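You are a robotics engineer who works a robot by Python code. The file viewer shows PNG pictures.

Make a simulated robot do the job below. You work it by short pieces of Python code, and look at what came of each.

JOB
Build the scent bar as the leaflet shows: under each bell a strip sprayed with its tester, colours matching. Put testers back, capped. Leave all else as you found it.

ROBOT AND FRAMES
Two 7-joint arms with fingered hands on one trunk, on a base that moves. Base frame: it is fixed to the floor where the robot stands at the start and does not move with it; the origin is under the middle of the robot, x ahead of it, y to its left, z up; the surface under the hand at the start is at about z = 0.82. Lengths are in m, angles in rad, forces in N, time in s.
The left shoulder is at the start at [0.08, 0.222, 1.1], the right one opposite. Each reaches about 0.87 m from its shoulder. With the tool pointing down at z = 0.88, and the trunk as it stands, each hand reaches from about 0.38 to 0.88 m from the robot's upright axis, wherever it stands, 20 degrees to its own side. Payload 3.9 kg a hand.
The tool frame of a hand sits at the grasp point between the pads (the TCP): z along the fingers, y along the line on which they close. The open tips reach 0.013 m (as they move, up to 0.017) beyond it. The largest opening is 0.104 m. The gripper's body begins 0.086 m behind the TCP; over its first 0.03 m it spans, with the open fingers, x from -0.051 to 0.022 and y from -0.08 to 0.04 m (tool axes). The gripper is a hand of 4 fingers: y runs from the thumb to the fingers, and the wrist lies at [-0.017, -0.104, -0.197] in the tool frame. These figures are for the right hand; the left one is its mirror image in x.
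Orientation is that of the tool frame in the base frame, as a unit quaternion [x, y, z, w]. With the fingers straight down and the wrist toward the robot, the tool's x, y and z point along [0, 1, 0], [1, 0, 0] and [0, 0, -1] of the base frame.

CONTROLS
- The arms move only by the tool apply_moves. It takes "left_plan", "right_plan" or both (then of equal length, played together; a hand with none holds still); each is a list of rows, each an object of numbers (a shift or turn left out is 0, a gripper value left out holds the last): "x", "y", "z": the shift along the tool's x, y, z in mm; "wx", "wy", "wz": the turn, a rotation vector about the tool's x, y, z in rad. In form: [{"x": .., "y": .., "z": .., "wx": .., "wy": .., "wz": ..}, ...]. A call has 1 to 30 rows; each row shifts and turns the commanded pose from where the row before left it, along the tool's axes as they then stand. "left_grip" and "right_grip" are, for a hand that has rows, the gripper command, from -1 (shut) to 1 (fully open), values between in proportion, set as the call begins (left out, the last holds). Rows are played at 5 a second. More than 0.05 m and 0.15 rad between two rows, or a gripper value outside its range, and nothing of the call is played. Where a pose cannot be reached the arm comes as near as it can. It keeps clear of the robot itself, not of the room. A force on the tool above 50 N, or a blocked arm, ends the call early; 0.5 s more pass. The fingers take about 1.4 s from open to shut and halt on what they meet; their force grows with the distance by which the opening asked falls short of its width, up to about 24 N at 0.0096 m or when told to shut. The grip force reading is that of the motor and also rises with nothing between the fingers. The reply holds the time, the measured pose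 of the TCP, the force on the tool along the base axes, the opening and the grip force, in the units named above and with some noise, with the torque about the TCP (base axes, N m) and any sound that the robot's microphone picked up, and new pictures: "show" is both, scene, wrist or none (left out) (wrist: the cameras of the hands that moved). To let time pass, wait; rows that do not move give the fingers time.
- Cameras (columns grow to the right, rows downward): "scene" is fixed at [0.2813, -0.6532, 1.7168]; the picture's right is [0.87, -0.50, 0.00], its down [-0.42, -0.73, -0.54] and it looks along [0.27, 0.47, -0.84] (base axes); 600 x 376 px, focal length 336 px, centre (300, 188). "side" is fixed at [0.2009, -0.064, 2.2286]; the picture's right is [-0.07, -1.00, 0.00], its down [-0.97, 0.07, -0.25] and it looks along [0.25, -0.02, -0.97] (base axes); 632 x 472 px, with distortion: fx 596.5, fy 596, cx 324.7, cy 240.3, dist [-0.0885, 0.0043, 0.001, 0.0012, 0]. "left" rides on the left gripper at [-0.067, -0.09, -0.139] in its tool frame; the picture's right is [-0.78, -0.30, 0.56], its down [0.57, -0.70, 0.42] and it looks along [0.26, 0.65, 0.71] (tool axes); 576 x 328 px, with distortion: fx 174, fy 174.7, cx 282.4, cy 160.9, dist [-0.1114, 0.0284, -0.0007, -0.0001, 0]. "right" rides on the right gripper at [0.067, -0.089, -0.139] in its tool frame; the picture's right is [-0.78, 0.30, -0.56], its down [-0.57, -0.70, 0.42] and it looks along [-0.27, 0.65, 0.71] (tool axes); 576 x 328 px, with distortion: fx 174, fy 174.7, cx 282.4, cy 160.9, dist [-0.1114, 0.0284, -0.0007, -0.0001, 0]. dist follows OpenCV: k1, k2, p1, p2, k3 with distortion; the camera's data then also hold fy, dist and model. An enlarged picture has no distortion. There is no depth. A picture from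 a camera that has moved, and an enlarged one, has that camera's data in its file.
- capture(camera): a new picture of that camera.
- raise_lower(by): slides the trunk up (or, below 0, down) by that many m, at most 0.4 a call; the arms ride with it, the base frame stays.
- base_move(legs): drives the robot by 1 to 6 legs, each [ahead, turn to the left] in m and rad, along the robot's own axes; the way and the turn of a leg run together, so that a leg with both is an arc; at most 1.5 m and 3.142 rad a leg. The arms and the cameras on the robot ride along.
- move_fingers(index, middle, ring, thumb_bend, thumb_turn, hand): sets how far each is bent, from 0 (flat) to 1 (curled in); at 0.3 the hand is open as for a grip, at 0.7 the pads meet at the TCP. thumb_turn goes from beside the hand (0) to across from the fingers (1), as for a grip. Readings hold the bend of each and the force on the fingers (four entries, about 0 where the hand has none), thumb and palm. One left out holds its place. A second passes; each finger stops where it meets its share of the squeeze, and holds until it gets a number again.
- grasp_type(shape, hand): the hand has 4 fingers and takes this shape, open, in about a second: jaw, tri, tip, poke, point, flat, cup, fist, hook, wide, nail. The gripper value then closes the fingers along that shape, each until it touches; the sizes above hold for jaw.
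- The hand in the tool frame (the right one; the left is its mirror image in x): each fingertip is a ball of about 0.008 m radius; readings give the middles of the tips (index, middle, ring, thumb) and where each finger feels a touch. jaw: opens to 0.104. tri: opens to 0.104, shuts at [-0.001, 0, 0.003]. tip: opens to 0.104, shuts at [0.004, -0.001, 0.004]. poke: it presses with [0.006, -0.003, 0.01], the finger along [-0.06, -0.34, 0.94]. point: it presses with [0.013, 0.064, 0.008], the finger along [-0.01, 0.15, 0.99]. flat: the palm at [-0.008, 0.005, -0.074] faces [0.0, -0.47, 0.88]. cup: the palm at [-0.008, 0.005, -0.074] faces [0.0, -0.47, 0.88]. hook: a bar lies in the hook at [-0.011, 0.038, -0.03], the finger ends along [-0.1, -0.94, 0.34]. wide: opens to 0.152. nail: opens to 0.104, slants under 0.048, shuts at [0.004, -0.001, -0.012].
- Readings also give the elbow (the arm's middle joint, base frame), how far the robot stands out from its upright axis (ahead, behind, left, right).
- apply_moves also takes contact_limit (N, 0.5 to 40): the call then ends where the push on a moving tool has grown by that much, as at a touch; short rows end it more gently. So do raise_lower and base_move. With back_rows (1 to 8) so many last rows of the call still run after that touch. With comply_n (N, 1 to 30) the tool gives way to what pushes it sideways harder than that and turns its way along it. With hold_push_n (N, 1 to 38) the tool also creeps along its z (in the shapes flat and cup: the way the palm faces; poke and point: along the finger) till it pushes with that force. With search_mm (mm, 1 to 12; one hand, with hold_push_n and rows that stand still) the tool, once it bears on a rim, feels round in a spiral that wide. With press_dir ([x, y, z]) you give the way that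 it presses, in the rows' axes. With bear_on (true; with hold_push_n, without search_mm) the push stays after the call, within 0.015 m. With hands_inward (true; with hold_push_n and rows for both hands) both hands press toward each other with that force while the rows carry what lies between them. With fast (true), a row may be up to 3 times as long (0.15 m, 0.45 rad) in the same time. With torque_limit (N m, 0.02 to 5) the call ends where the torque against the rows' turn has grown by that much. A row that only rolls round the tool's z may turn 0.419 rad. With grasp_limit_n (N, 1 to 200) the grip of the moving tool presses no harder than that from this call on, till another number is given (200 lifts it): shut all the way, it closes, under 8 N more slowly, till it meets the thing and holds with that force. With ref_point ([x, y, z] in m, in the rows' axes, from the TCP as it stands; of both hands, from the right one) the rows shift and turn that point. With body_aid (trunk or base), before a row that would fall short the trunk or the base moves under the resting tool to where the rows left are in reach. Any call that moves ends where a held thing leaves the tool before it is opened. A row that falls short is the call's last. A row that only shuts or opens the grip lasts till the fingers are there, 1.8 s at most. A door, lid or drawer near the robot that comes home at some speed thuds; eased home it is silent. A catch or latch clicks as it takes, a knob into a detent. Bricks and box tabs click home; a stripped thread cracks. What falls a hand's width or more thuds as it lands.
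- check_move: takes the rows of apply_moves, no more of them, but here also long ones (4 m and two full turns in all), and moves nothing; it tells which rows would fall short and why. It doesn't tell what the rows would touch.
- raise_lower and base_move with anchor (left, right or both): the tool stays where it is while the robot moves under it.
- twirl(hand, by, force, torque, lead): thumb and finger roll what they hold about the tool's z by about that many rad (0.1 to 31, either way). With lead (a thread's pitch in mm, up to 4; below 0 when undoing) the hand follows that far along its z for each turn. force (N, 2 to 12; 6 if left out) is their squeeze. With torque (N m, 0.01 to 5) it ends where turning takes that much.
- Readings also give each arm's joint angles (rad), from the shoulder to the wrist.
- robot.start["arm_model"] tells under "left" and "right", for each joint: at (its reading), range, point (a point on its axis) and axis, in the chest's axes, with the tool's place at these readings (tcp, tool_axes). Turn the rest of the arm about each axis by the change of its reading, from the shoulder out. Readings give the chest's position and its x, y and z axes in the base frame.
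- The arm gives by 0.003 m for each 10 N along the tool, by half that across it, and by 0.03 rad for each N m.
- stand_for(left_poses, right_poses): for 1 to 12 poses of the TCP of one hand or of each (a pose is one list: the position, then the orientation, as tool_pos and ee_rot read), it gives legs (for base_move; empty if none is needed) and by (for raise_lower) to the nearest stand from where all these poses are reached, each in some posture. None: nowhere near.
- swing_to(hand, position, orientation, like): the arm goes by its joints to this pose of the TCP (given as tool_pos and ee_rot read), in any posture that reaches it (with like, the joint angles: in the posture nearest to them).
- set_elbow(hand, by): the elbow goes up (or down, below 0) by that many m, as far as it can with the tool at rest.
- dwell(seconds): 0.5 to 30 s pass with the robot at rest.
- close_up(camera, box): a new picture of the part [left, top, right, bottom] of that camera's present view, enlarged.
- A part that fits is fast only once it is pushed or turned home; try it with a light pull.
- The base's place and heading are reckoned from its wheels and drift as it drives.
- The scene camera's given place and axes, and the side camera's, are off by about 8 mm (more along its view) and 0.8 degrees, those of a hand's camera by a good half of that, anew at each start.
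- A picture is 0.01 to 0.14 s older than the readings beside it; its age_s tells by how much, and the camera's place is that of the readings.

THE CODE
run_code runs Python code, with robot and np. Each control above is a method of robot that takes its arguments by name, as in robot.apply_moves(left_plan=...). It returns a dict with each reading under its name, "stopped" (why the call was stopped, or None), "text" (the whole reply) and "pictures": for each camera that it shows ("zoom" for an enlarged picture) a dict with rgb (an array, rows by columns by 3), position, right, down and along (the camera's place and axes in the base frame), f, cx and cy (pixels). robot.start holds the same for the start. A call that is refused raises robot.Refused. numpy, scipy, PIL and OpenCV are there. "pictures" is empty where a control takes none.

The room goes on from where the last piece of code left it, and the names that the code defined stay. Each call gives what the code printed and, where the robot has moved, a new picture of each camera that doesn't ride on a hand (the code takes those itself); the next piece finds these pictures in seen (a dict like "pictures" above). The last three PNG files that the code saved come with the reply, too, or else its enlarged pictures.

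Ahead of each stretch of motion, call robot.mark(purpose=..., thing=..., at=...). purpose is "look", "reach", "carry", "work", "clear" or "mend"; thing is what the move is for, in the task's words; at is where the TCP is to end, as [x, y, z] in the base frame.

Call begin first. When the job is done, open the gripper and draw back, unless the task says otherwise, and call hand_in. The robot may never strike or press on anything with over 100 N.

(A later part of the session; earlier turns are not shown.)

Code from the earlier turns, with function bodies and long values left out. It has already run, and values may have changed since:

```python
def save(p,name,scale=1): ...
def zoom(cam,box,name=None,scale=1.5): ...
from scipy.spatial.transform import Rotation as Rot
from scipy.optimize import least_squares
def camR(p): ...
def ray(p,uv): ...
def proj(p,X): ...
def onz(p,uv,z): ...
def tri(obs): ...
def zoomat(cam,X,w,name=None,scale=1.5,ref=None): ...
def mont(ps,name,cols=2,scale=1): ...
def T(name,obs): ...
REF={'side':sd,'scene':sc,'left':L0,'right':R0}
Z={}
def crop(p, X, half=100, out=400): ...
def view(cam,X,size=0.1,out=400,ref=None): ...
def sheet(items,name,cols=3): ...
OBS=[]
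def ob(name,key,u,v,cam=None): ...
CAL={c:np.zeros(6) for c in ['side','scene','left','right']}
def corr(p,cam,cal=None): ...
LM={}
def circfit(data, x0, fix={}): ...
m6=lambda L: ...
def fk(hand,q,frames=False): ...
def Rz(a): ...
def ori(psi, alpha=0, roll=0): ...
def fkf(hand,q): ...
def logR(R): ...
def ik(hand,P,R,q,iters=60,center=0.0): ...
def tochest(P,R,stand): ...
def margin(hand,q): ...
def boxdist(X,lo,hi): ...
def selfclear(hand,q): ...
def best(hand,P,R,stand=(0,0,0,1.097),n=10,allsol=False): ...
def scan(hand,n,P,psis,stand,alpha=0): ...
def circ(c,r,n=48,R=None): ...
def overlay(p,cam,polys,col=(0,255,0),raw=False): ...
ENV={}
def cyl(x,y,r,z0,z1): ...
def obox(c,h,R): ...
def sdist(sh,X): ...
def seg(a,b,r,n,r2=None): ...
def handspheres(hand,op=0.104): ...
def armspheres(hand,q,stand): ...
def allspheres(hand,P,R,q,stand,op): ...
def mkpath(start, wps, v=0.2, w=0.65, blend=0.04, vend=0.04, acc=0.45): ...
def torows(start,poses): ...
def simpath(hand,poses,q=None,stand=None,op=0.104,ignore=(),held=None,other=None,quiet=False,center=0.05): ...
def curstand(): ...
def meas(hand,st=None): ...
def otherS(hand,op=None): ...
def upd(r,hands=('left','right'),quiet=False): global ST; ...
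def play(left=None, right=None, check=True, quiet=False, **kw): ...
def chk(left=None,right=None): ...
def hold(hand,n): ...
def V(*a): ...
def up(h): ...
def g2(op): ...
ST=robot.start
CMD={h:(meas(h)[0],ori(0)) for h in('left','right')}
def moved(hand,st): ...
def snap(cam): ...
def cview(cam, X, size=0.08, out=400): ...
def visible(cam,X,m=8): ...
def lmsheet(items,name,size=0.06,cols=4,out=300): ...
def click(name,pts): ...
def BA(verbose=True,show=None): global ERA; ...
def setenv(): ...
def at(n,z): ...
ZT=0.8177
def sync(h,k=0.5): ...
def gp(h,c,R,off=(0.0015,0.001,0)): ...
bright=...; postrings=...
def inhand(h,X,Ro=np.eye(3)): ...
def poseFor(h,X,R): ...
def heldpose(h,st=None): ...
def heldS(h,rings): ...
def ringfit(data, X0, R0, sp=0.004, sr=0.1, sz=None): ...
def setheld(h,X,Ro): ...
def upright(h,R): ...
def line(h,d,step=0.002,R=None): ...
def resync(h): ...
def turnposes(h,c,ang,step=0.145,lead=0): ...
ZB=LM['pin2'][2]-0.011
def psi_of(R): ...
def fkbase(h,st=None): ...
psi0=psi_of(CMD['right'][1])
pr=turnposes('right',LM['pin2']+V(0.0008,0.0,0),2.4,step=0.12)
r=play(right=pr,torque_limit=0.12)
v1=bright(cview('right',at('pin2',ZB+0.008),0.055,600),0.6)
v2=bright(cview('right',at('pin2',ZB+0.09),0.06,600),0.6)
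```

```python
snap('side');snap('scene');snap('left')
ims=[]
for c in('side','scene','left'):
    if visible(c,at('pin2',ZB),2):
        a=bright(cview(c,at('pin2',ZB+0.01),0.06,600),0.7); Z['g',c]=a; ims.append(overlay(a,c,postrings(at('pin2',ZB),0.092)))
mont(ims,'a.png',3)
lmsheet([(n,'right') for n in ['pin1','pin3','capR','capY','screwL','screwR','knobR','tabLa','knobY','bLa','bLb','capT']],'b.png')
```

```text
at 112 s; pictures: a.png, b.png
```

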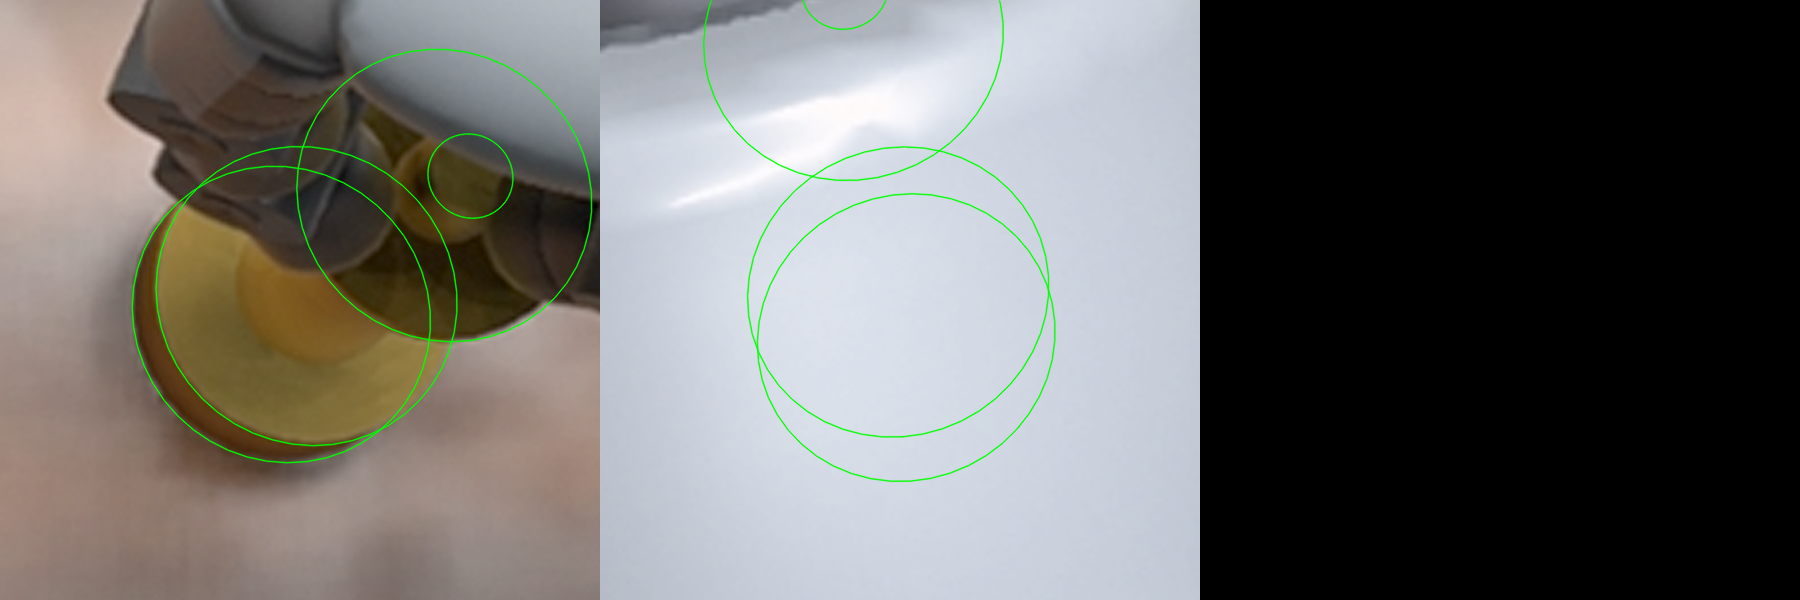

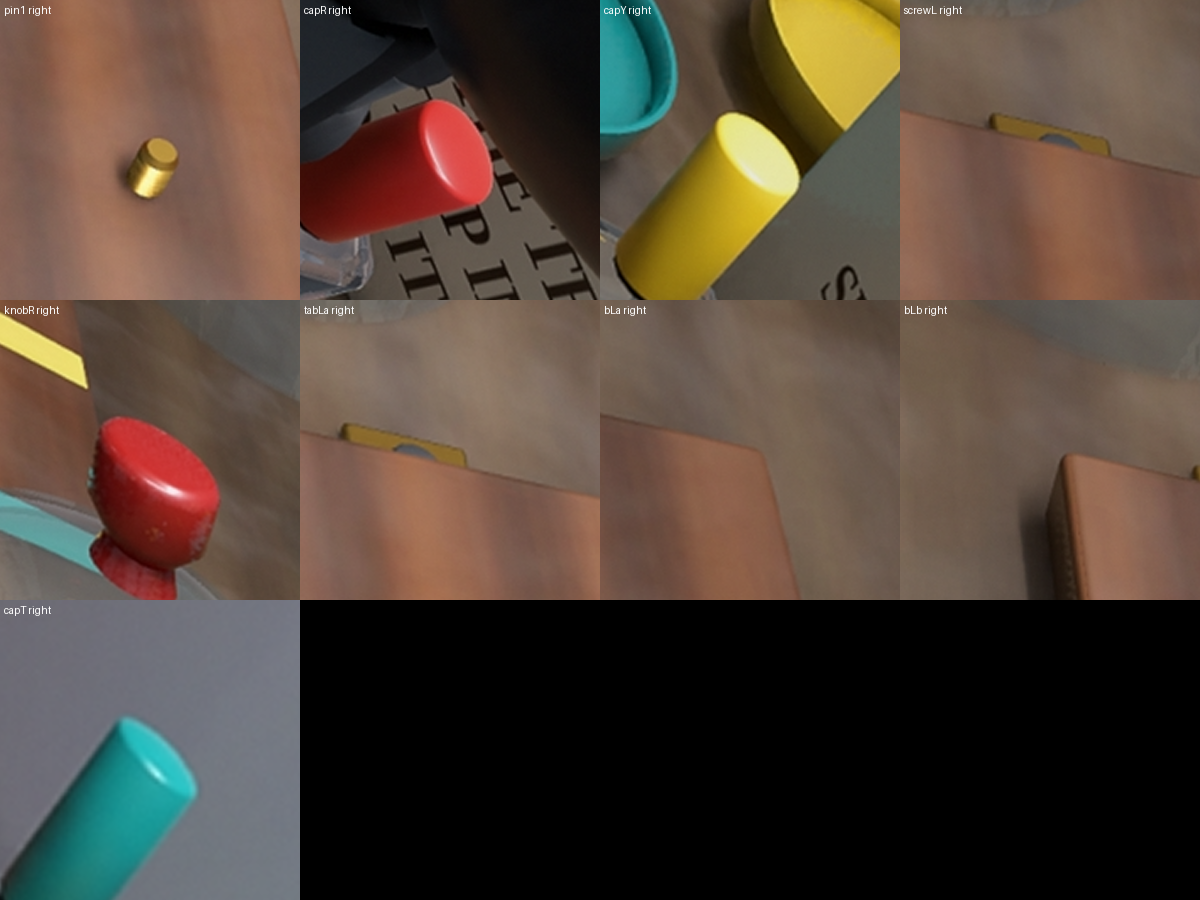

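```python
click('b.png',[(162,150),(457,152),(759,154),(160,457),('tabLa',462,451),('tabLb',346,424),(159,756)])
import inspect
def shotfit(cam,items,prior=(0.0012,0.003)):
    # items: list of (X,pic,uv) from one shot; returns calibration incl. this shot's own error
    def res(x):
        r=[]
        for X,p,uv in items:
            o,d=ray(corr(p,cam,CAL[cam]+x),uv); r.append(np.cross(X-o,d)/0.0005)
        return np.concatenate(r+[x[:3]/prior[0],x[3:]/prior[1]])
    s=least_squares(res,np.zeros(6),x_scale=0.001); print('shot',np.round(s.x[:3]*1000,1),np.round(np.degrees(s.x[3:]),2),'rms',np.round(np.sqrt((s.fun[:-6]**2).mean())*0.5,2)); return CAL[cam]+s.x
sid=REF['right']['sid']; cal=shotfit('right',[(LM[o[0]],o[2],o[3]) for o in OBS if o[1]=='right' and o[2].get('sid')==sid])
old=CAL['right'].copy(); CAL['right']=cal
data=[(v1,'right',0,.015,[(141,310),(160,393),(210,453),(280,479)]),
      (v1,'right',.013,.015,[(193,275),(210,190),(265,135),(335,118),(215,362),(275,428),(360,452),(455,410),(497,300)]),
      (Z['g','side'],'side',0,.015,[(135,305),(165,402),(280,459)]),(Z['g','side'],'side',.013,.015,[(157,285),(190,385),(310,441)]),(Z['g','side'],'side',.08,.014,[(445,339),(340,295),(530,315)])]
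Xq,Rq=ringfit(data,at('pin2',ZB+0.001),np.eye(3),sz=0.003,sr=0.003,sp=0.0005); print(Xq-at('pin2',ZB), Xq[2]-LM['pin2'][2])
CAL['right']=old
```

```text
shot [-1.4  0.1 -0.7] [ 0.05 -0.06 -0.03] rms 0.22
shift mm [0.2 0.2 0.5] +- [0.1 0.1 0.3] axis lean deg [-0.1  0.1] +- [0.1 0.1] rms mm 0.18
[0.0002 0.0002 0.0015] -0.009477856853231659
at 112 s; pictures: none, as the robot has not moved
```

```python
sync('right',0.6)
robot.mark(purpose='work',thing='screw the tall post home',at=at('pin2',0.882).tolist())
r=upd(robot.grasp_type(shape='jaw',hand='right'),('right',),quiet=True)
def spiral(h,c,z1,dpsi,off1,step=0.4):
    # turn about the upright axis through c by dpsi (deg, + is counter-clockwise), going to height z1 and tool offset off1
    P,R=CMD[h]; off0=R.T@(V(c[0],c[1],P[2])-P); p0=psi_of(R); n=int(np.ceil(abs(np.radians(dpsi))/step))+2; out=[]
    e=logR(R@ori(p0).T); w=np.ones(n); w[0]=w[-1]=0.35; w[1]=w[-2]=0.75; s=np.cumsum(w)/w.sum()
    for t in s:
        Rk=Rot.from_rotvec(e*(1-t)).as_matrix()@ori(p0+dpsi*t); out.append((V(c[0],c[1],P[2]+(z1-P[2])*t)-Rk@(off0+(np.array(off1)-off0)*t),Rk))
    return out
AX2=LM['pin2']+V(0.0002,0.0002,0)
pr=spiral('right',AX2,0.882,260,(-0.0025,0.0,0),step=0.3)
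simpath('right',pr,op=0.06,ignore=['board'],other=otherS('right'))
r=play(right=pr+pr[-1:],right_grip=g2(0.06),fast=True)
r=play(right=hold('right',1),right_grip=-1); print(r['right_fingertips'])
```

```text
right rows 18 ikerr 0.000 margin 0.22 self 0.132 dq 0.21 elbowz 1.21 [] q [ 1.75  1.17 -1.96  2.12 -2.21  1.13 -1.23]
t 117.2 stopped: None {'left_touch': [[-0.002, 0.0052, -0.0233], [0.0088, 0.0084, 0.0067], None, [0.0009, -0.0062, 0.0029]], "right joints allow a turn about the tool's z of": [5.061, -0.873]}
  right [ 0.3812 -0.3458  0.8836] dcmd [0.6 0.2 1.6] [-0.2 -0.1  0.1] F [0.4, -0.4, 0.9] T [-0.02, -0.03, -0.05] op 0.0602 gf 0.0 ff [0.0, 0.0, 0.1, 0.1, 0.1, 0.0] 
     q [1.827, 1.133, -2.037, 2.114, -2.196, 1.093, -1.19] elbow [0.1234, -0.4761, 1.3015] chestz 1.182
t 119.9 stopped: None {'left_mean force': [0.06, -0.34, 3.87], 'left_touch': [[-0.0021, 0.0048, -0.0243], [0.0089, 0.0083, 0.0074], None, [0.0013, -0.0063, 0.0029]], 'right_mean force': [0.58, 0.09, -0.01], 'right_touch': [[0.0039, 0.0051, 0.005], [-0.0079, 0.006, 0.0037], None, [-0.001, -0.0076, 0.0017]], "right joints allow a turn about the tool's z of": [5.061, -0.873]}
  right [ 0.3815 -0.3458  0.8818] dcmd [ 0.9  0.2 -0.2] [-0.2 -0.1 -0.2] F [1.6, 1.3, 0.0] T [0.0, -0.04, -0.03] op 0.0042 gf 21.4 ff [9.9, 5.8, 0.0, 0.0, 15.5, 0.1] 
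     q [1.826, 1.131, -2.037, 2.114, -2.196, 1.094, -1.185] elbow [0.1234, -0.4761, 1.3015] chestz 1.1819
[[0.0065, 0.0084, 0.0054], [-0.0111, 0.0097, 0.0045], [-0.0301, 0.0022, 0.0004], [-0.0004, -0.0126, 0.002]]
at 120 s; pictures: scene, side
```

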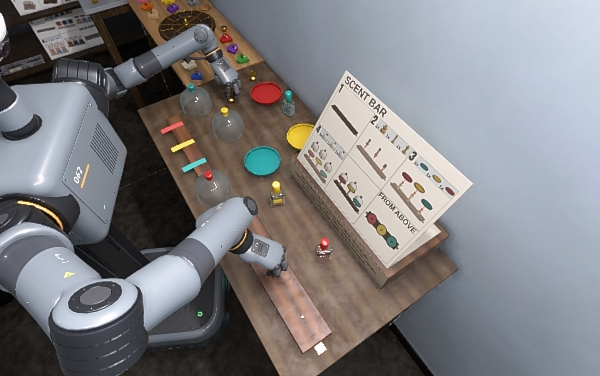

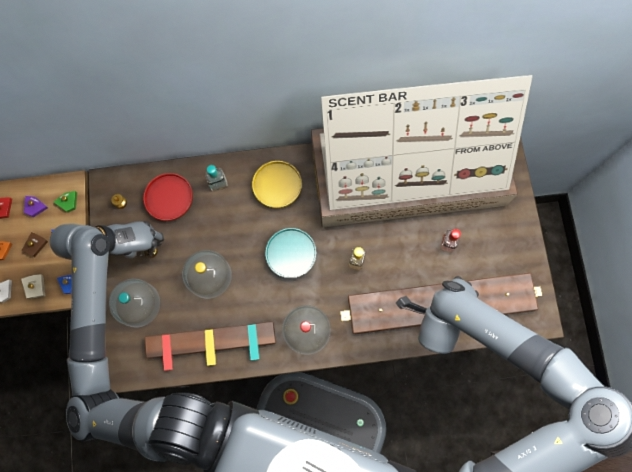

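```python
psi0=psi_of(CMD['right'][1])
pr=turnposes('right',AX2,4.3,step=0.145,lead=0.00125)
r=play(right=pr,torque_limit=0.15); print('turned',(psi0-psi_of(meas('right')[1]))%360,r['right_fingertips'])
```

```text
t 126.1 stopped: stopped in row 20 (right hand): the torque grew by the amount asked; the commanded pose is now the measured one {'left_touch': [[-0.0017, 0.0051, -0.0236], [0.0105, 0.0074, 0.0058], None, [0.0026, -0.0065, 0.0023]], 'right_touch': [[0.0027, 0.0104, -0.0357], [-0.0096, 0.0083, 0.0053], None, [0.0001, -0.006, 0.0026]], "right joints allow a turn about the tool's z of": [2.269, -3.665], 'stopped in row 20 (right hand)': 'the torque grew by the amount asked; the commanded pose is now the measured one'}
  right [ 0.3767 -0.3556  0.883 ] dcmd [ 0.2 -8.7  1.9] [ 0.3  0.5 91.4] F [-0.9, -3.9, 0.6] T [0.06, 0.04, 0.09] op 0.0 gf 23.5 ff [1.8, 13.2, 0.1, 0.1, 22.0, 0.0] 
     q [1.445, 0.874, -1.756, 1.255, -1.026, 1.696, 0.48] elbow [0.1761, -0.464, 1.2063] chestz 1.1859
turned 154.99275061049295 [[0.0068, -0.0012, 0.003], [-0.0114, 0.0118, 0.0052], [-0.0282, 0.0013, 0.001], [0.001, -0.0112, 0.0017]]
at 126 s; pictures: scene, side
```

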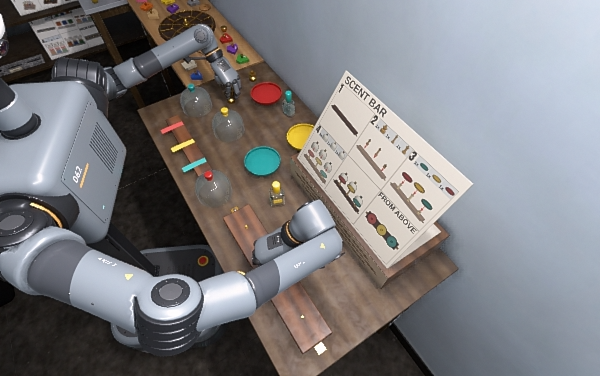

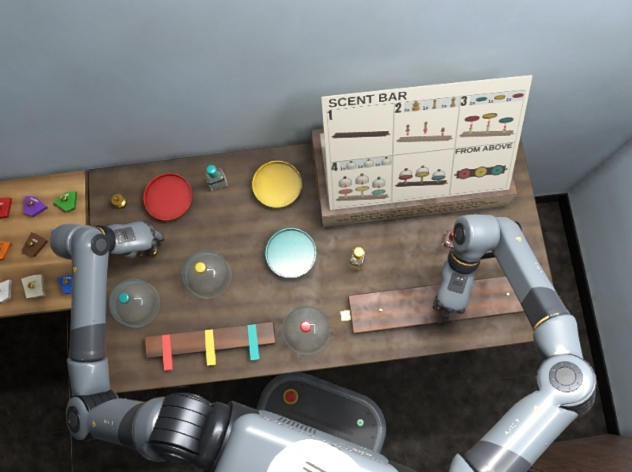

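```python
CMD['right']=meas('right')
ENV['postL']=cyl(*LM['pin2'][:2],0.015,ZB,ZB+0.092)
snap('left'); X,Ro=heldpose('left'); P,R=meas('left'); print(P,CMD['left'][0],ST['left_fingertips'],ST['left_ft_force'])
v1=bright(cview('left',at('postM',ZT+0.006),0.055,600),0.6); v2=bright(cview('left',at('postM',ZT+0.055),0.055,600),0.5)
snap('scene'); v3=bright(cview('scene',at('postM',ZT+0.03),0.11,600),0.6)
mont([overlay(v1,'left',postrings(at('postM',ZT),0.067)),overlay(v2,'left',postrings(at('postM',ZT),0.067)),overlay(v3,'scene',postrings(at('postM',ZT),0.067))],'a.png',3)
park=(V(0.27,-0.70,1.04),ori(10))
prk=mkpath(CMD['right'],[(CMD['right'][0]+up(0.1),CMD['right'][1]),park])
for psiA in [-30,0,30]:
    g=CMD['left'][0]; pp=at('pin1',ZB+0.035)
    ps=mkpath(CMD['left'],[(g+up(0.14),ori(-70)),(V(0.52,0.0,0.99),ori((psiA-70)/2)),(pp+up(0.1),ori(psiA)),(pp,ori(psiA))])[3::4]+[(pp,ori(psiA))]+[(pp,ori(a)) for a in np.arange(psiA-20,-250,-20)]
    print(psiA,len(ps),[int(round(psi_of(p[1]))) for p in ps]); chk(left=ps,right=prk[5::6]+[park])
```

```text
[0.538  0.3402 0.8511] [0.5385 0.3404 0.8488] [[-0.0077, -0.0009, 0.0028], [0.0112, 0.0119, 0.0051], [0.029, 0.0, 0.0009], [0.0, -0.0113, 0.0027]] [1.0, 0.1, 2.9]
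-30 16 [-70, -61, -52, -40, -30, -30, -50, -70, -90, -110, -130, -150, -170, 170, 150, 130]
check: every row is in reach
0 18 [-69, -55, -39, -18, 0, 0, -20, -40, -60, -80, -100, -120, -140, -160, -180, 160, 140, 120]
check: every row is in reach
30 20 [-69, -49, -27, 0, 27, 30, 30, 10, -10, -30, -50, -70, -90, -110, -130, -150, -170, 170, 150, 130]
check: every row is in reach
at 126 s; pictures: scene, side, a.png
```

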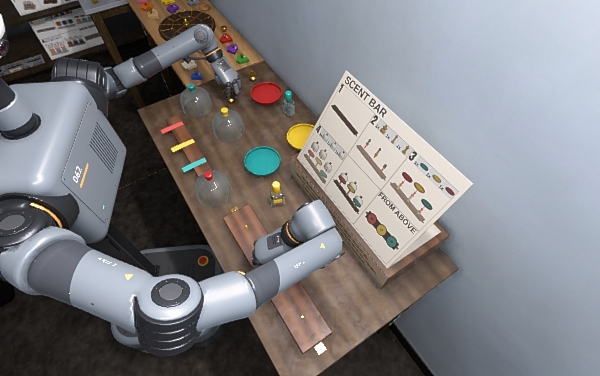

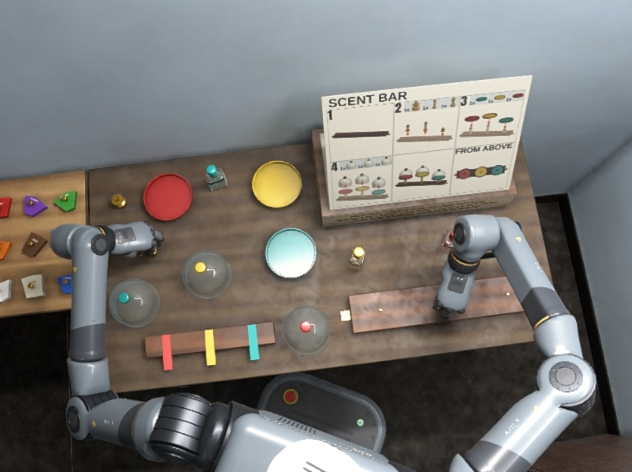

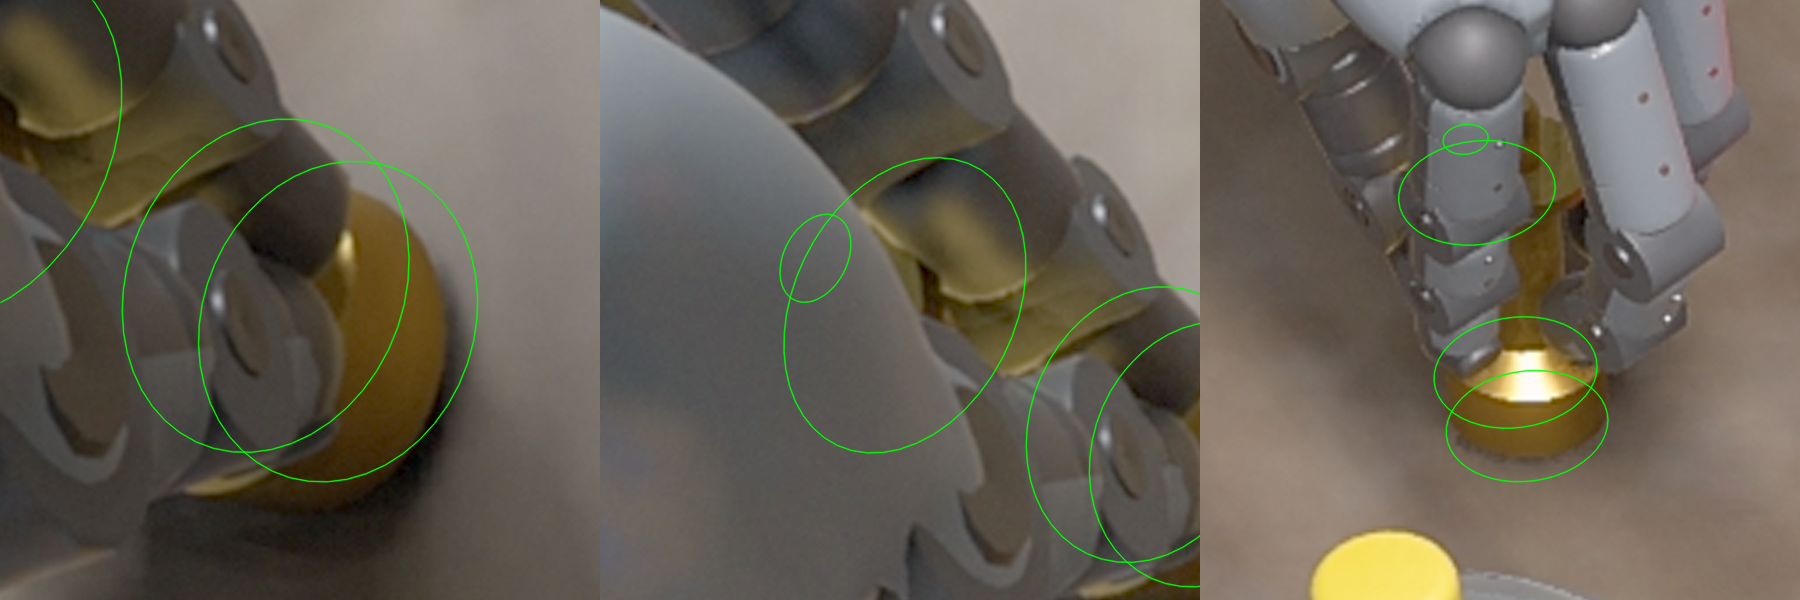

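```python
psi0=psi_of(CMD['right'][1])
robot.mark(purpose='work',thing='check the tall post is tight',at=CMD['right'][0].tolist())
r=play(right=turnposes('right',AX2+V(0,-0.002,0),0.5,step=0.05),torque_limit=0.06); print('turned',(psi0-psi_of(meas('right')[1]))%360,r['right_fingertips'])
CMD['right']=meas('right')
```

```text
t 128.7 stopped: None {'left_touch': [[-0.0025, 0.0034, -0.0236], [0.0088, 0.0084, 0.006], None, [0.002, -0.0072, 0.0041]], 'right_touch': [None, [-0.0108, 0.0064, 0.0068], None, None], "right joints allow a turn about the tool's z of": [1.745, -4.014]}
  right [ 0.3702 -0.3533  0.8826] dcmd [-4.   0.6 -0.4] [-0.   0.7  0.2] F [-8.3, -4.8, 0.7] T [0.03, 0.01, 0.07] op 0.0 gf 24.7 ff [0.0, 11.1, 0.0, 0.0, 0.1, 0.0] 
     q [1.367, 0.998, -1.709, 1.318, -0.869, 1.536, 0.838] elbow [0.1439, -0.4838, 1.1986] chestz 1.185
turned 28.415612632824008 [[0.0067, -0.0001, 0.0034], [-0.0106, 0.0112, 0.0056], [-0.0282, 0.0013, 0.001], [0.0006, -0.0095, 0.0022]]
at 129 s; pictures: scene, side
```

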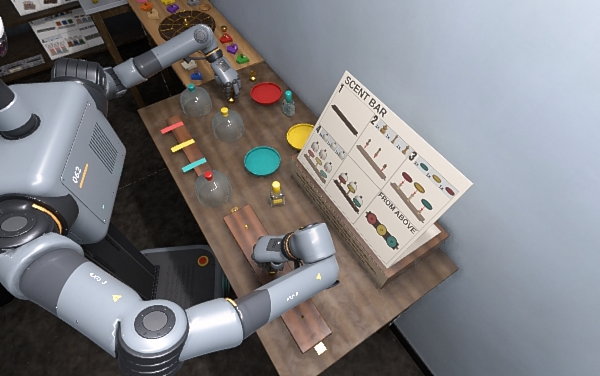

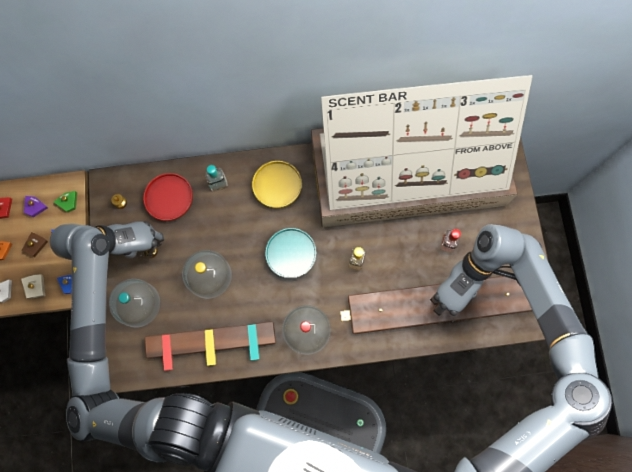

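```python
robot.mark(purpose='mend',thing='new grip on the tall post (flange) and the middle post',at=at('pin2',ZB+0.082).tolist())
r=play(left=hold('left',1),right=hold('right',1),left_grip=g2(0.05),right_grip=g2(0.055))
sync('right',1); sync('left',0.6)
pr=spiral('right',AX2,ZB+0.0825,90,(-0.002,0.0005,0),step=0.3)
r=play(right=pr+pr[-1:],fast=True)
snap('left');snap('right');snap('scene')
v1=bright(cview('left',at('postM',ZT+0.03),0.09,600),0.6); v3=bright(cview('scene',at('postM',ZT+0.03),0.11,600),0.6); v2=bright(cview('right',at('pin2',ZB+0.06),0.1,600),0.6)
mont([overlay(v1,'left',postrings(at('postM',ZT),0.067)),overlay(v3,'scene',postrings(at('postM',ZT),0.067)),overlay(v2,'right',postrings(at('pin2',ZB),0.092))],'a.png',3)
```

```text
t 131.4 stopped: None {'left_mean force': [-0.36, -0.23, 0.67], 'right_mean force': [-1.67, 0.04, -0.11], "left joints allow a turn about the tool's z of": [2.443, -5.061], "right joints allow a turn about the tool's z of": [1.745, -4.014]}
  left [0.539  0.3405 0.8501] dcmd [0.5 0.1 1.3] [0. 0. 0.] F [0.1, -1.0, -0.6] T [0.01, 0.0, 0.01] op 0.0495 gf 0.1 ff [0.0, 0.0, 0.0, 0.1, 0.1, 0.1] 
     q [-0.367, 0.796, 0.604, 1.838, 1.48, -1.538, -1.047] elbow [0.1729, 0.406, 1.0013] chestz 1.185
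  right [ 0.3691 -0.3526  0.8814] dcmd [-1.1  0.7 -1.2] [ 0.   0.5 -0.2] F [0.0, 0.1, 0.0] T [0.01, 0.03, -0.01] op 0.0535 gf 0.1 ff [0.0, 0.0, 0.0, 0.0, 0.0, 0.0] 
     q [1.365, 1.002, -1.709, 1.319, -0.866, 1.539, 0.84] elbow [0.1411, -0.487, 1.2005] chestz 1.185
t 133.4 stopped: None {"right joints allow a turn about the tool's z of": [3.316, -2.443]}
  right [ 0.3847 -0.3474  0.9227] dcmd [4.1 1.6 2.9] [-0.1 -1.1 -0.1] F [0.0, -0.5, 1.2] T [0.01, -0.04, -0.03] op 0.0535 gf 0.0 ff [0.0, 0.0, 0.0, 0.1, 0.0, 0.0] 
     q [1.649, 0.852, -1.784, 1.534, -1.459, 1.775, -0.204] elbow [0.1917, -0.446, 1.2597] chestz 1.1853
at 133 s; pictures: scene, side, a.png
```

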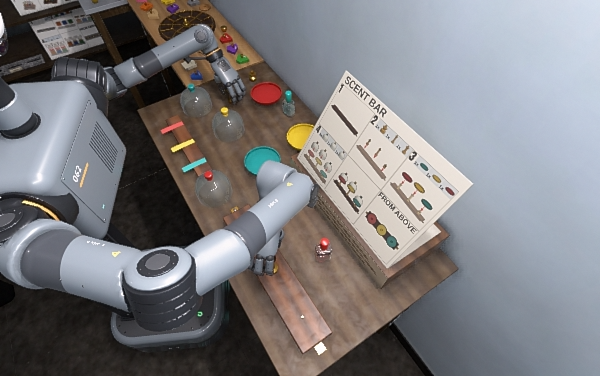

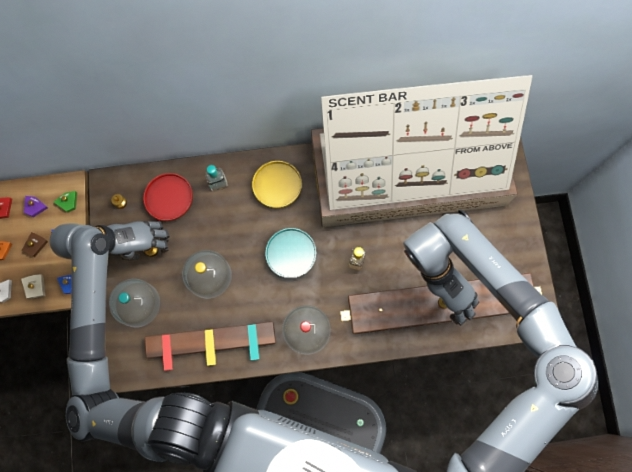

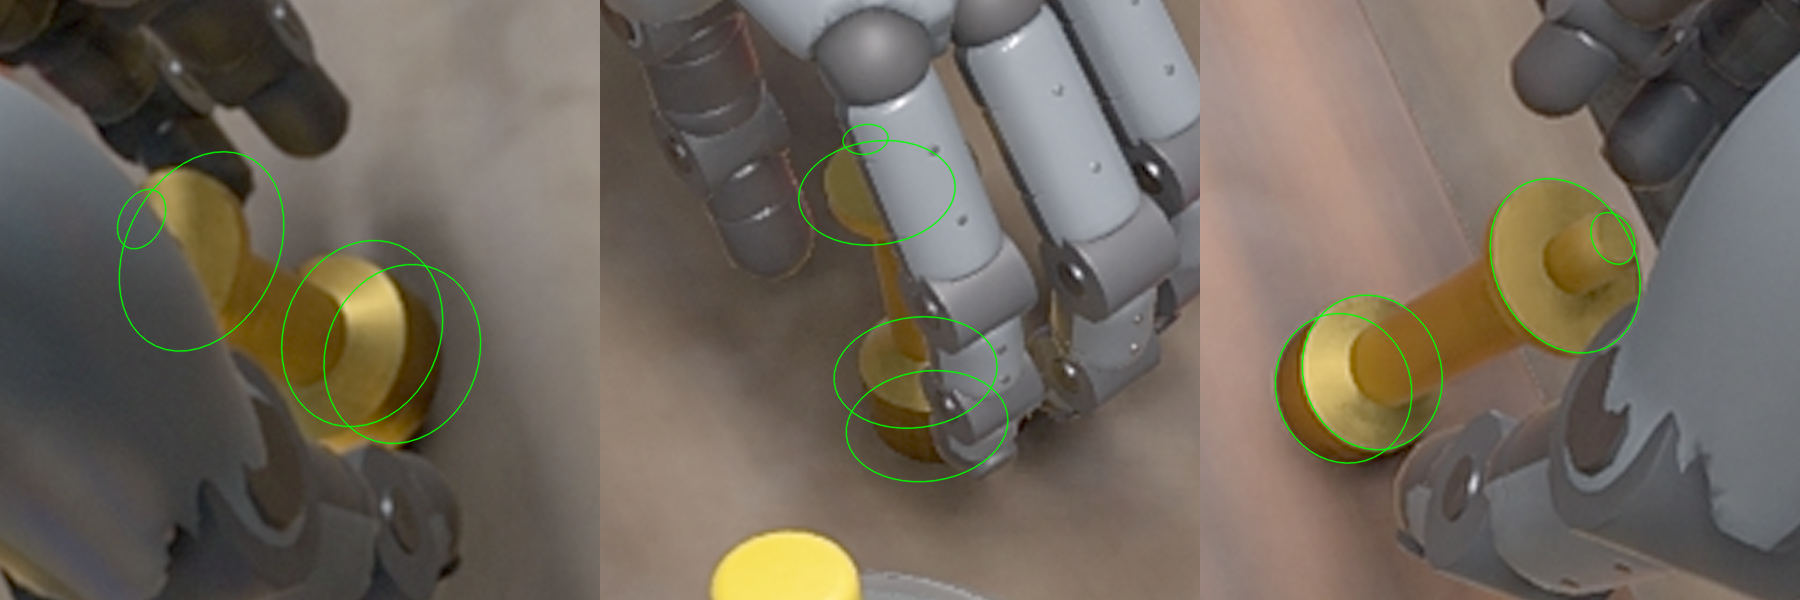

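```python
sync('right',0.85)
R=ori(psi_of(CMD['right'][1])); tp=V(AX2[0],AX2[1],ZB+0.0825)-R@V(-0.002,0.0005,0)
robot.mark(purpose='work',thing='turn the tall post tight',at=tp.tolist())
r=play(right=mkpath(CMD['right'],[(tp,R)],v=0.03),right_grip=g2(0.04))
r=play(right=hold('right',1),right_grip=-1,grasp_limit_n=14); print(r['right_fingertips'])
psi0=psi_of(meas('right')[1])
r=play(right=turnposes('right',AX2,2.0,step=0.08,lead=0.00125),torque_limit=0.15); print('turned',(psi0-psi_of(meas('right')[1]))%360,r['right_fingertips'])
if r['stopped']: CMD['right']=meas('right')
```

```text
t 134.1 stopped: None {"right joints allow a turn about the tool's z of": [3.316, -2.443]}
  right [ 0.3812 -0.3483  0.9196] dcmd [ 0.6  0.7 -0.2] [-0.3 -0.4 -0. ] F [-0.6, -0.6, 0.3] T [0.03, 0.0, -0.02] op 0.0447 gf 0.9 ff [0.0, 0.0, 0.0, 0.0, 0.0, 0.0] 
     q [1.644, 0.85, -1.789, 1.532, -1.461, 1.78, -0.204] elbow [0.1901, -0.4445, 1.2557] chestz 1.1854
t 136.7 stopped: None {'left_mean force': [0.01, -0.08, 0.14], 'right_mean force': [-0.2, -0.82, 0.19], 'right_touch': [[0.0058, 0.0109, 0.0023], [-0.0073, 0.0128, 0.0022], None, [0.0003, -0.0133, 0.0021]], "right joints allow a turn about the tool's z of": [3.316, -2.443]}
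  right [ 0.381  -0.3484  0.9192] dcmd [ 0.4  0.6 -0.6] [-0.3 -0.4 -0.1] F [0.2, -2.1, -1.1] T [-0.01, 0.01, 0.02] op 0.0187 gf 14.2 ff [7.3, 4.1, 0.0, 0.0, 10.0, 0.1] 
     q [1.644, 0.85, -1.789, 1.534, -1.459, 1.778, -0.202] elbow [0.1901, -0.4445, 1.2557] chestz 1.1864
[[0.0081, 0.0145, 0.0045], [-0.011, 0.0181, 0.0042], [-0.03, 0.0106, 0.0004], [0.0005, -0.0182, 0.0016]]
t 139.2 stopped: stopped in row 6 (right hand): the torque grew by the amount asked; the commanded pose is now the measured one {'right_touch': [[0.004, 0.0098, -0.0005], [-0.0118, 0.0128, -0.0003], None, [0.0002, -0.0121, -0.0019]], "right joints allow a turn about the tool's z of": [2.967, -2.793], 'stopped in row 6 (right hand)': 'the torque grew by the amount asked; the commanded pose is now the measured one'}
  right [ 0.3836 -0.3529  0.9158] dcmd [ 6.5 -4.  -3.6] [-0.7 -0.2 92.1] F [1.9, -2.5, 0.5] T [0.01, -0.01, 0.14] op 0.0165 gf 14.2 ff [7.6, 4.4, 0.0, 0.0, 8.7, 0.0] 
     q [1.578, 0.845, -1.758, 1.401, -1.302, 1.806, 0.044] elbow [0.1936, -0.4508, 1.2406] chestz 1.1865
turned 22.360908490916927 [[0.0083, 0.0116, 0.0032], [-0.0112, 0.016, 0.0049], [-0.03, 0.0106, 0.0004], [0.0009, -0.0169, 0.0028]]
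at 139 s; pictures: scene, side
```

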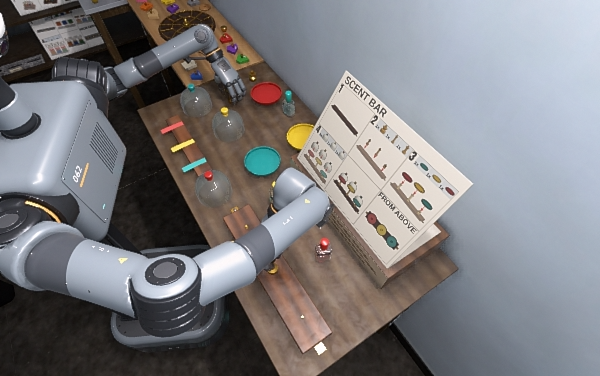

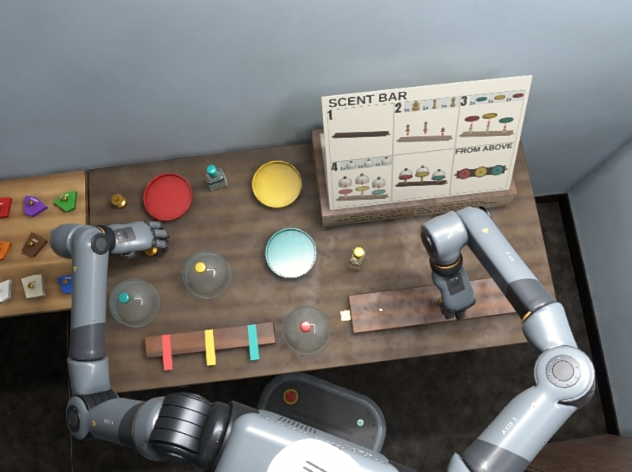

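```python
data=[(v1,'left',.013,.015,[(405,320),(390,275),(345,254),(395,385),(360,425)]),(v1,'left',0,.015,[(443,345),(432,410),(400,443)]),
      (v1,'left',.055,.014,[(185,169),(228,195),(244,245),(225,310)]),
      (v3,'scene',0,.015,[(275,420),(300,452),(335,463)]),(v3,'scene',.013,.015,[(260,362),(285,398),(330,410)]),(v3,'scene',.055,.014,[(225,182),(245,218),(235,158)])]
Xq,Rq=ringfit(data,at('postM',ZT),np.eye(3),sz=0.0007,sr=0.003,sp=0.01); print(Xq)
mont([overlay(v1,'left',postrings(Xq,0.067)),overlay(v3,'scene',postrings(Xq,0.067))],'a.png',2)
PM=Xq.copy()
```

```text
shift mm [6.1 1.3 0.5] +- [0.1 0.1 0.1] axis lean deg [-0.2  0. ] +- [0.1 0.1] rms mm 0.26
[0.5462 0.3413 0.8182]
at 139 s; pictures: a.png
```

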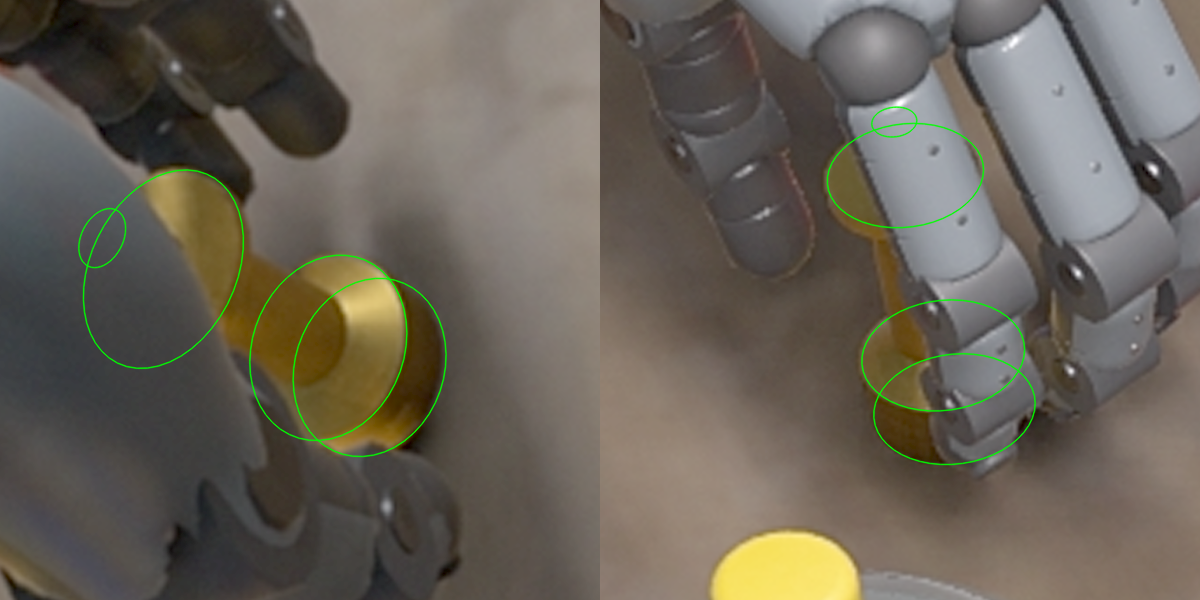

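```python
robot.mark(purpose='clear',thing='tall post',at=[0.29,-0.70,1.02])
r=play(right=hold('right',1),right_grip=g2(0.055),quiet=True)
P,R=CMD['right']; park=(V(0.29,-0.70,1.02),ori(-60))
pr=mkpath(CMD['right'],[(P+up(0.06),R),(V(0.34,-0.55,1.02),ori(-105)),park],v=0.22,w=0.7)
gl=gp('left',V(PM[0],PM[1],ZT+0.0158),ori(-70),(0.002,0.0005,0))
pl=mkpath(CMD['left'],[(gl+up(0.008),ori(-70)),(gl,ori(-70))],v=0.03,blend=0.005)
simpath('right',pr,op=0.055,ignore=['postL'])
r=play(left=pl,right=pr)
robot.mark(purpose='reach',thing='middle post',at=gl.tolist())
r=play(left=hold('left',1),left_grip=-1,grasp_limit_n=14); print(r['left_fingertips'])
snap('left'); v1=bright(cview('left',PM+up(0.025),0.09,600),0.6)
mont([overlay(v1,'left',postrings(PM,0.067))],'a.png',1)
```

```text
right rows 17 ikerr 0.000 margin 0.15 self 0.135 dq 0.20 elbowz 1.25 [] q [ 1.56  1.89 -1.72  1.61 -1.72  0.92 -2.35]
t 145.2 stopped: None {"left joints allow a turn about the tool's z of": [2.443, -5.061], "right joints allow a turn about the tool's z of": [2.269, -0.349]}
  left [0.5448 0.3407 0.8343] dcmd [ 0.6 -0.3  0.8] [0. 0. 0.] F [0.1, -0.7, -0.5] T [-0.01, -0.04, 0.0] op 0.0493 gf 0.0 ff [0.0, 0.0, 0.0, 0.1, 0.1, 0.0] 
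     q [-0.347, 0.799, 0.581, 1.805, 1.47, -1.524, -1.065] elbow [0.1751, 0.401, 0.9963] chestz 1.1785
  right [ 0.2872 -0.7008  1.0222] dcmd [-2.8 -0.8  2.2] [-0.2 -0.3  0. ] F [-0.5, 0.6, 0.4] T [0.03, -0.01, -0.02] op 0.0553 gf 0.0 ff [0.0, 0.0, 0.0, 0.1, 0.0, 0.0] 
     q [1.785, 1.906, -1.927, 1.606, -1.723, 0.922, -2.363] elbow [-0.0948, -0.4946, 1.2812] chestz 1.1785
t 146.9 stopped: None {'left_mean force': [0.17, -0.23, 0.09], 'left_touch': [[-0.0059, 0.0108, 0.0039], [0.009, 0.0136, 0.0034], None, [0.0031, -0.0151, 0.0031]], 'right_mean force': [0.1, -0.15, 0.16], "left joints allow a turn about the tool's z of": [2.443, -5.061]}
  left [0.545  0.3409 0.8338] dcmd [ 0.8 -0.1  0.3] [-0.   0.1  0. ] F [0.4, -0.9, -0.3] T [-0.04, 0.03, 0.0] op 0.0193 gf 10.1 ff [5.6, 3.7, 0.0, 0.0, 8.2, 0.0] 
     q [-0.349, 0.798, 0.581, 1.805, 1.47, -1.524, -1.065] elbow [0.1751, 0.401, 0.9963] chestz 1.1785
[[-0.0082, 0.0164, 0.0035], [0.0112, 0.0184, 0.0035], [0.0298, 0.0109, 0.0009], [0.0007, -0.0208, 0.0028]]
at 147 s; pictures: scene, side, a.png
```

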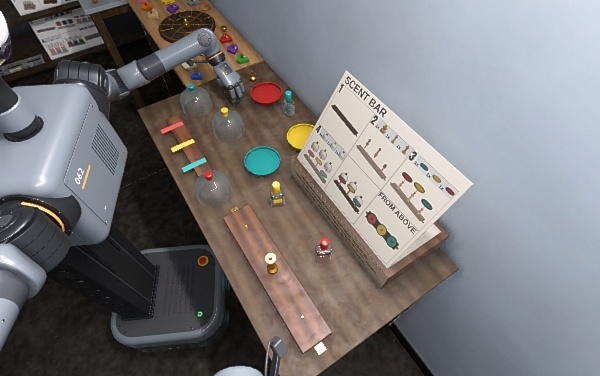

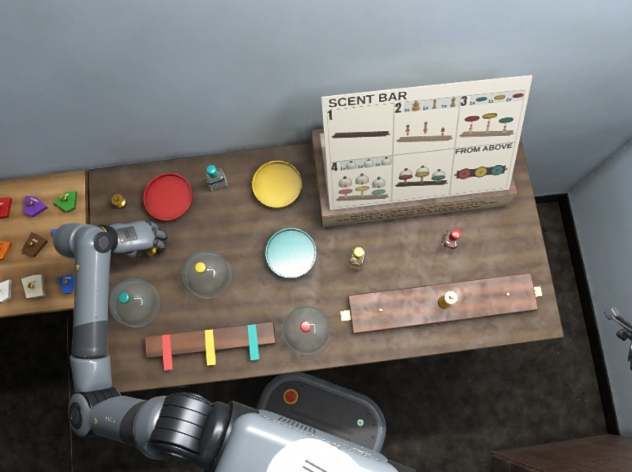

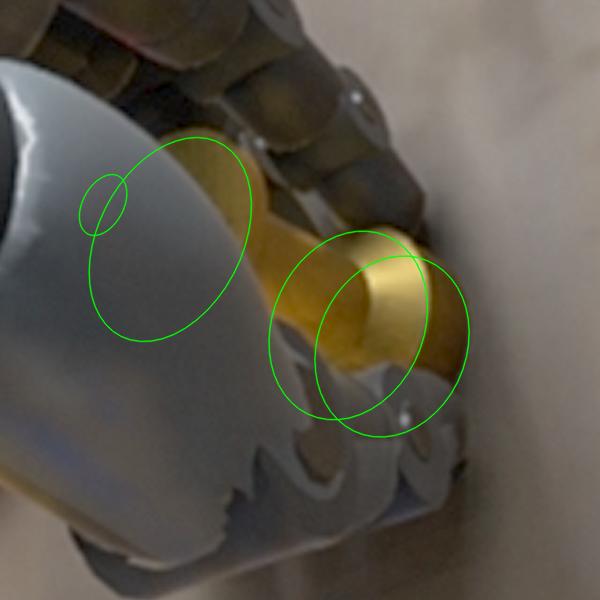

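```python
sync('left',0.5); inhand('left',V(PM[0],PM[1],ZT)); ENV.pop('postM',None)
def carryM(psiA):
    g=CMD['left'][0]; R=ori(psiA); tgt=poseFor('left',at('pin1',LM['pin1'][2]+0.012),R)
    return mkpath(CMD['left'],[(g+up(0.15),ori(-70)),(V(0.52,0.02,0.985),ori(-60)),(tgt[0]+up(0.09),R),tgt],v=0.22,blend=0.06)
for psiA in [-40,-20,0]:
    ps=carryM(psiA)
    for cen in [0,0.05]:
        q,_=simpath('left',ps,op=0.03,held=heldS('left',[(0.003,0.015)]),ignore=['table'],center=cen)
        P,R=ps[-1]; q,_=simpath('left',[(P-up(0.02),ori(a)) for a in np.arange(psiA,psiA-250,-8)],q=q,op=0.03,ignore=['board'],center=cen)
    chk(left=ps)
```

```text
left rows 22 ikerr 0.000 margin 0.03 self 0.034 dq 0.56 elbowz 0.90 [(21, 'rail', 15, 'arm'), (25, 'board', 21, 'held')] q [ 0.22  0.23 -0.96  2.19 -0.14 -1.65  0.76]
left rows 32 ikerr 0.000 margin 0.03 self 0.033 dq 0.14 elbowz 0.90 [(23, 'rail', 3, 'arm'), (25, 'table', 0, 'arm'), (33, 'bellR', 0, 'arm')] q [ 1.42  0.28 -1.53  1.72  1.55 -1.97 -2.87]
left rows 22 ikerr 0.000 margin 0.03 self 0.045 dq 0.55 elbowz 0.91 [(21, 'rail', 19, 'arm'), (25, 'board', 21, 'held')] q [ 0.27  0.27 -0.99  2.2  -0.1  -1.65  0.81]
left rows 32 ikerr 0.000 margin 0.12 self 0.046 dq 0.15 elbowz 0.91 [(22, 'rail', 1, 'arm'), (28, 'table', 0, 'hand'), (32, 'bellR', 0, 'arm')] q [ 1.66  0.26 -1.71  1.72  1.76 -1.75 -2.89]
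check: every row is in reach
left rows 22 ikerr 0.000 margin 0.03 self -0.030 dq 0.42 elbowz 0.89 [(22, 'rail', 15, 'arm'), (25, 'board', 21, 'held')] q [ 0.1  -0.02 -0.96  2.05 -0.49 -1.74  0.87]
left rows 32 ikerr 0.000 margin 0.03 self -0.027 dq 0.14 elbowz 0.89 [(22, 'rail', 9, 'arm'), (22, 'table', 4, 'arm')] q [ 1.38  0.27 -1.45  1.61  1.68 -1.97 -2.62]
left rows 22 ikerr 0.000 margin 0.03 self -0.028 dq 0.61 elbowz 0.89 [(21, 'rail', 15, 'arm'), (25, 'board', 21, 'held')] q [ 0.09 -0.03 -0.95  2.05 -0.5  -1.74  0.86]
left rows 32 ikerr 0.000 margin 0.19 self -0.030 dq 0.15 elbowz 0.89 [(22, 'rail', 8, 'arm'), (22, 'table', 4, 'arm')] q [ 1.57  0.27 -1.61  1.6   1.85 -1.8  -2.65]
check: every row is in reach
left rows 24 ikerr 0.000 margin 0.03 self -0.072 dq 0.50 elbowz 0.90 [(22, 'rail', 15, 'arm'), (25, 'board', 23, 'held')] q [ 0.01 -0.23 -0.93  1.89 -0.78 -1.81  1.04]
left rows 32 ikerr 0.000 margin 0.03 self -0.061 dq 0.14 elbowz 0.89 [(21, 'rail', 14, 'arm'), (21, 'table', 10, 'arm'), (31, 'knobR', 14, 'arm'), (32, 'bellR', 14, 'arm')] q [ 1.29  0.28 -1.33  1.53  1.74 -1.98 -2.36]
left rows 24 ikerr 0.000 margin 0.03 self -0.072 dq 0.49 elbowz 0.90 [(21, 'rail', 15, 'arm'), (25, 'board', 23, 'held')] q [ 0.02 -0.22 -0.93  1.89 -0.77 -1.81  1.05]
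left rows 32 ikerr 0.000 margin 0.18 self -0.058 dq 0.15 elbowz 0.89 [(21, 'table', 8, 'arm'), (22, 'rail', 11, 'arm')] q [ 1.46  0.3  -1.5   1.53  1.91 -1.82 -2.4 ]
check: every row is in reach
at 147 s; pictures: scene, side
```

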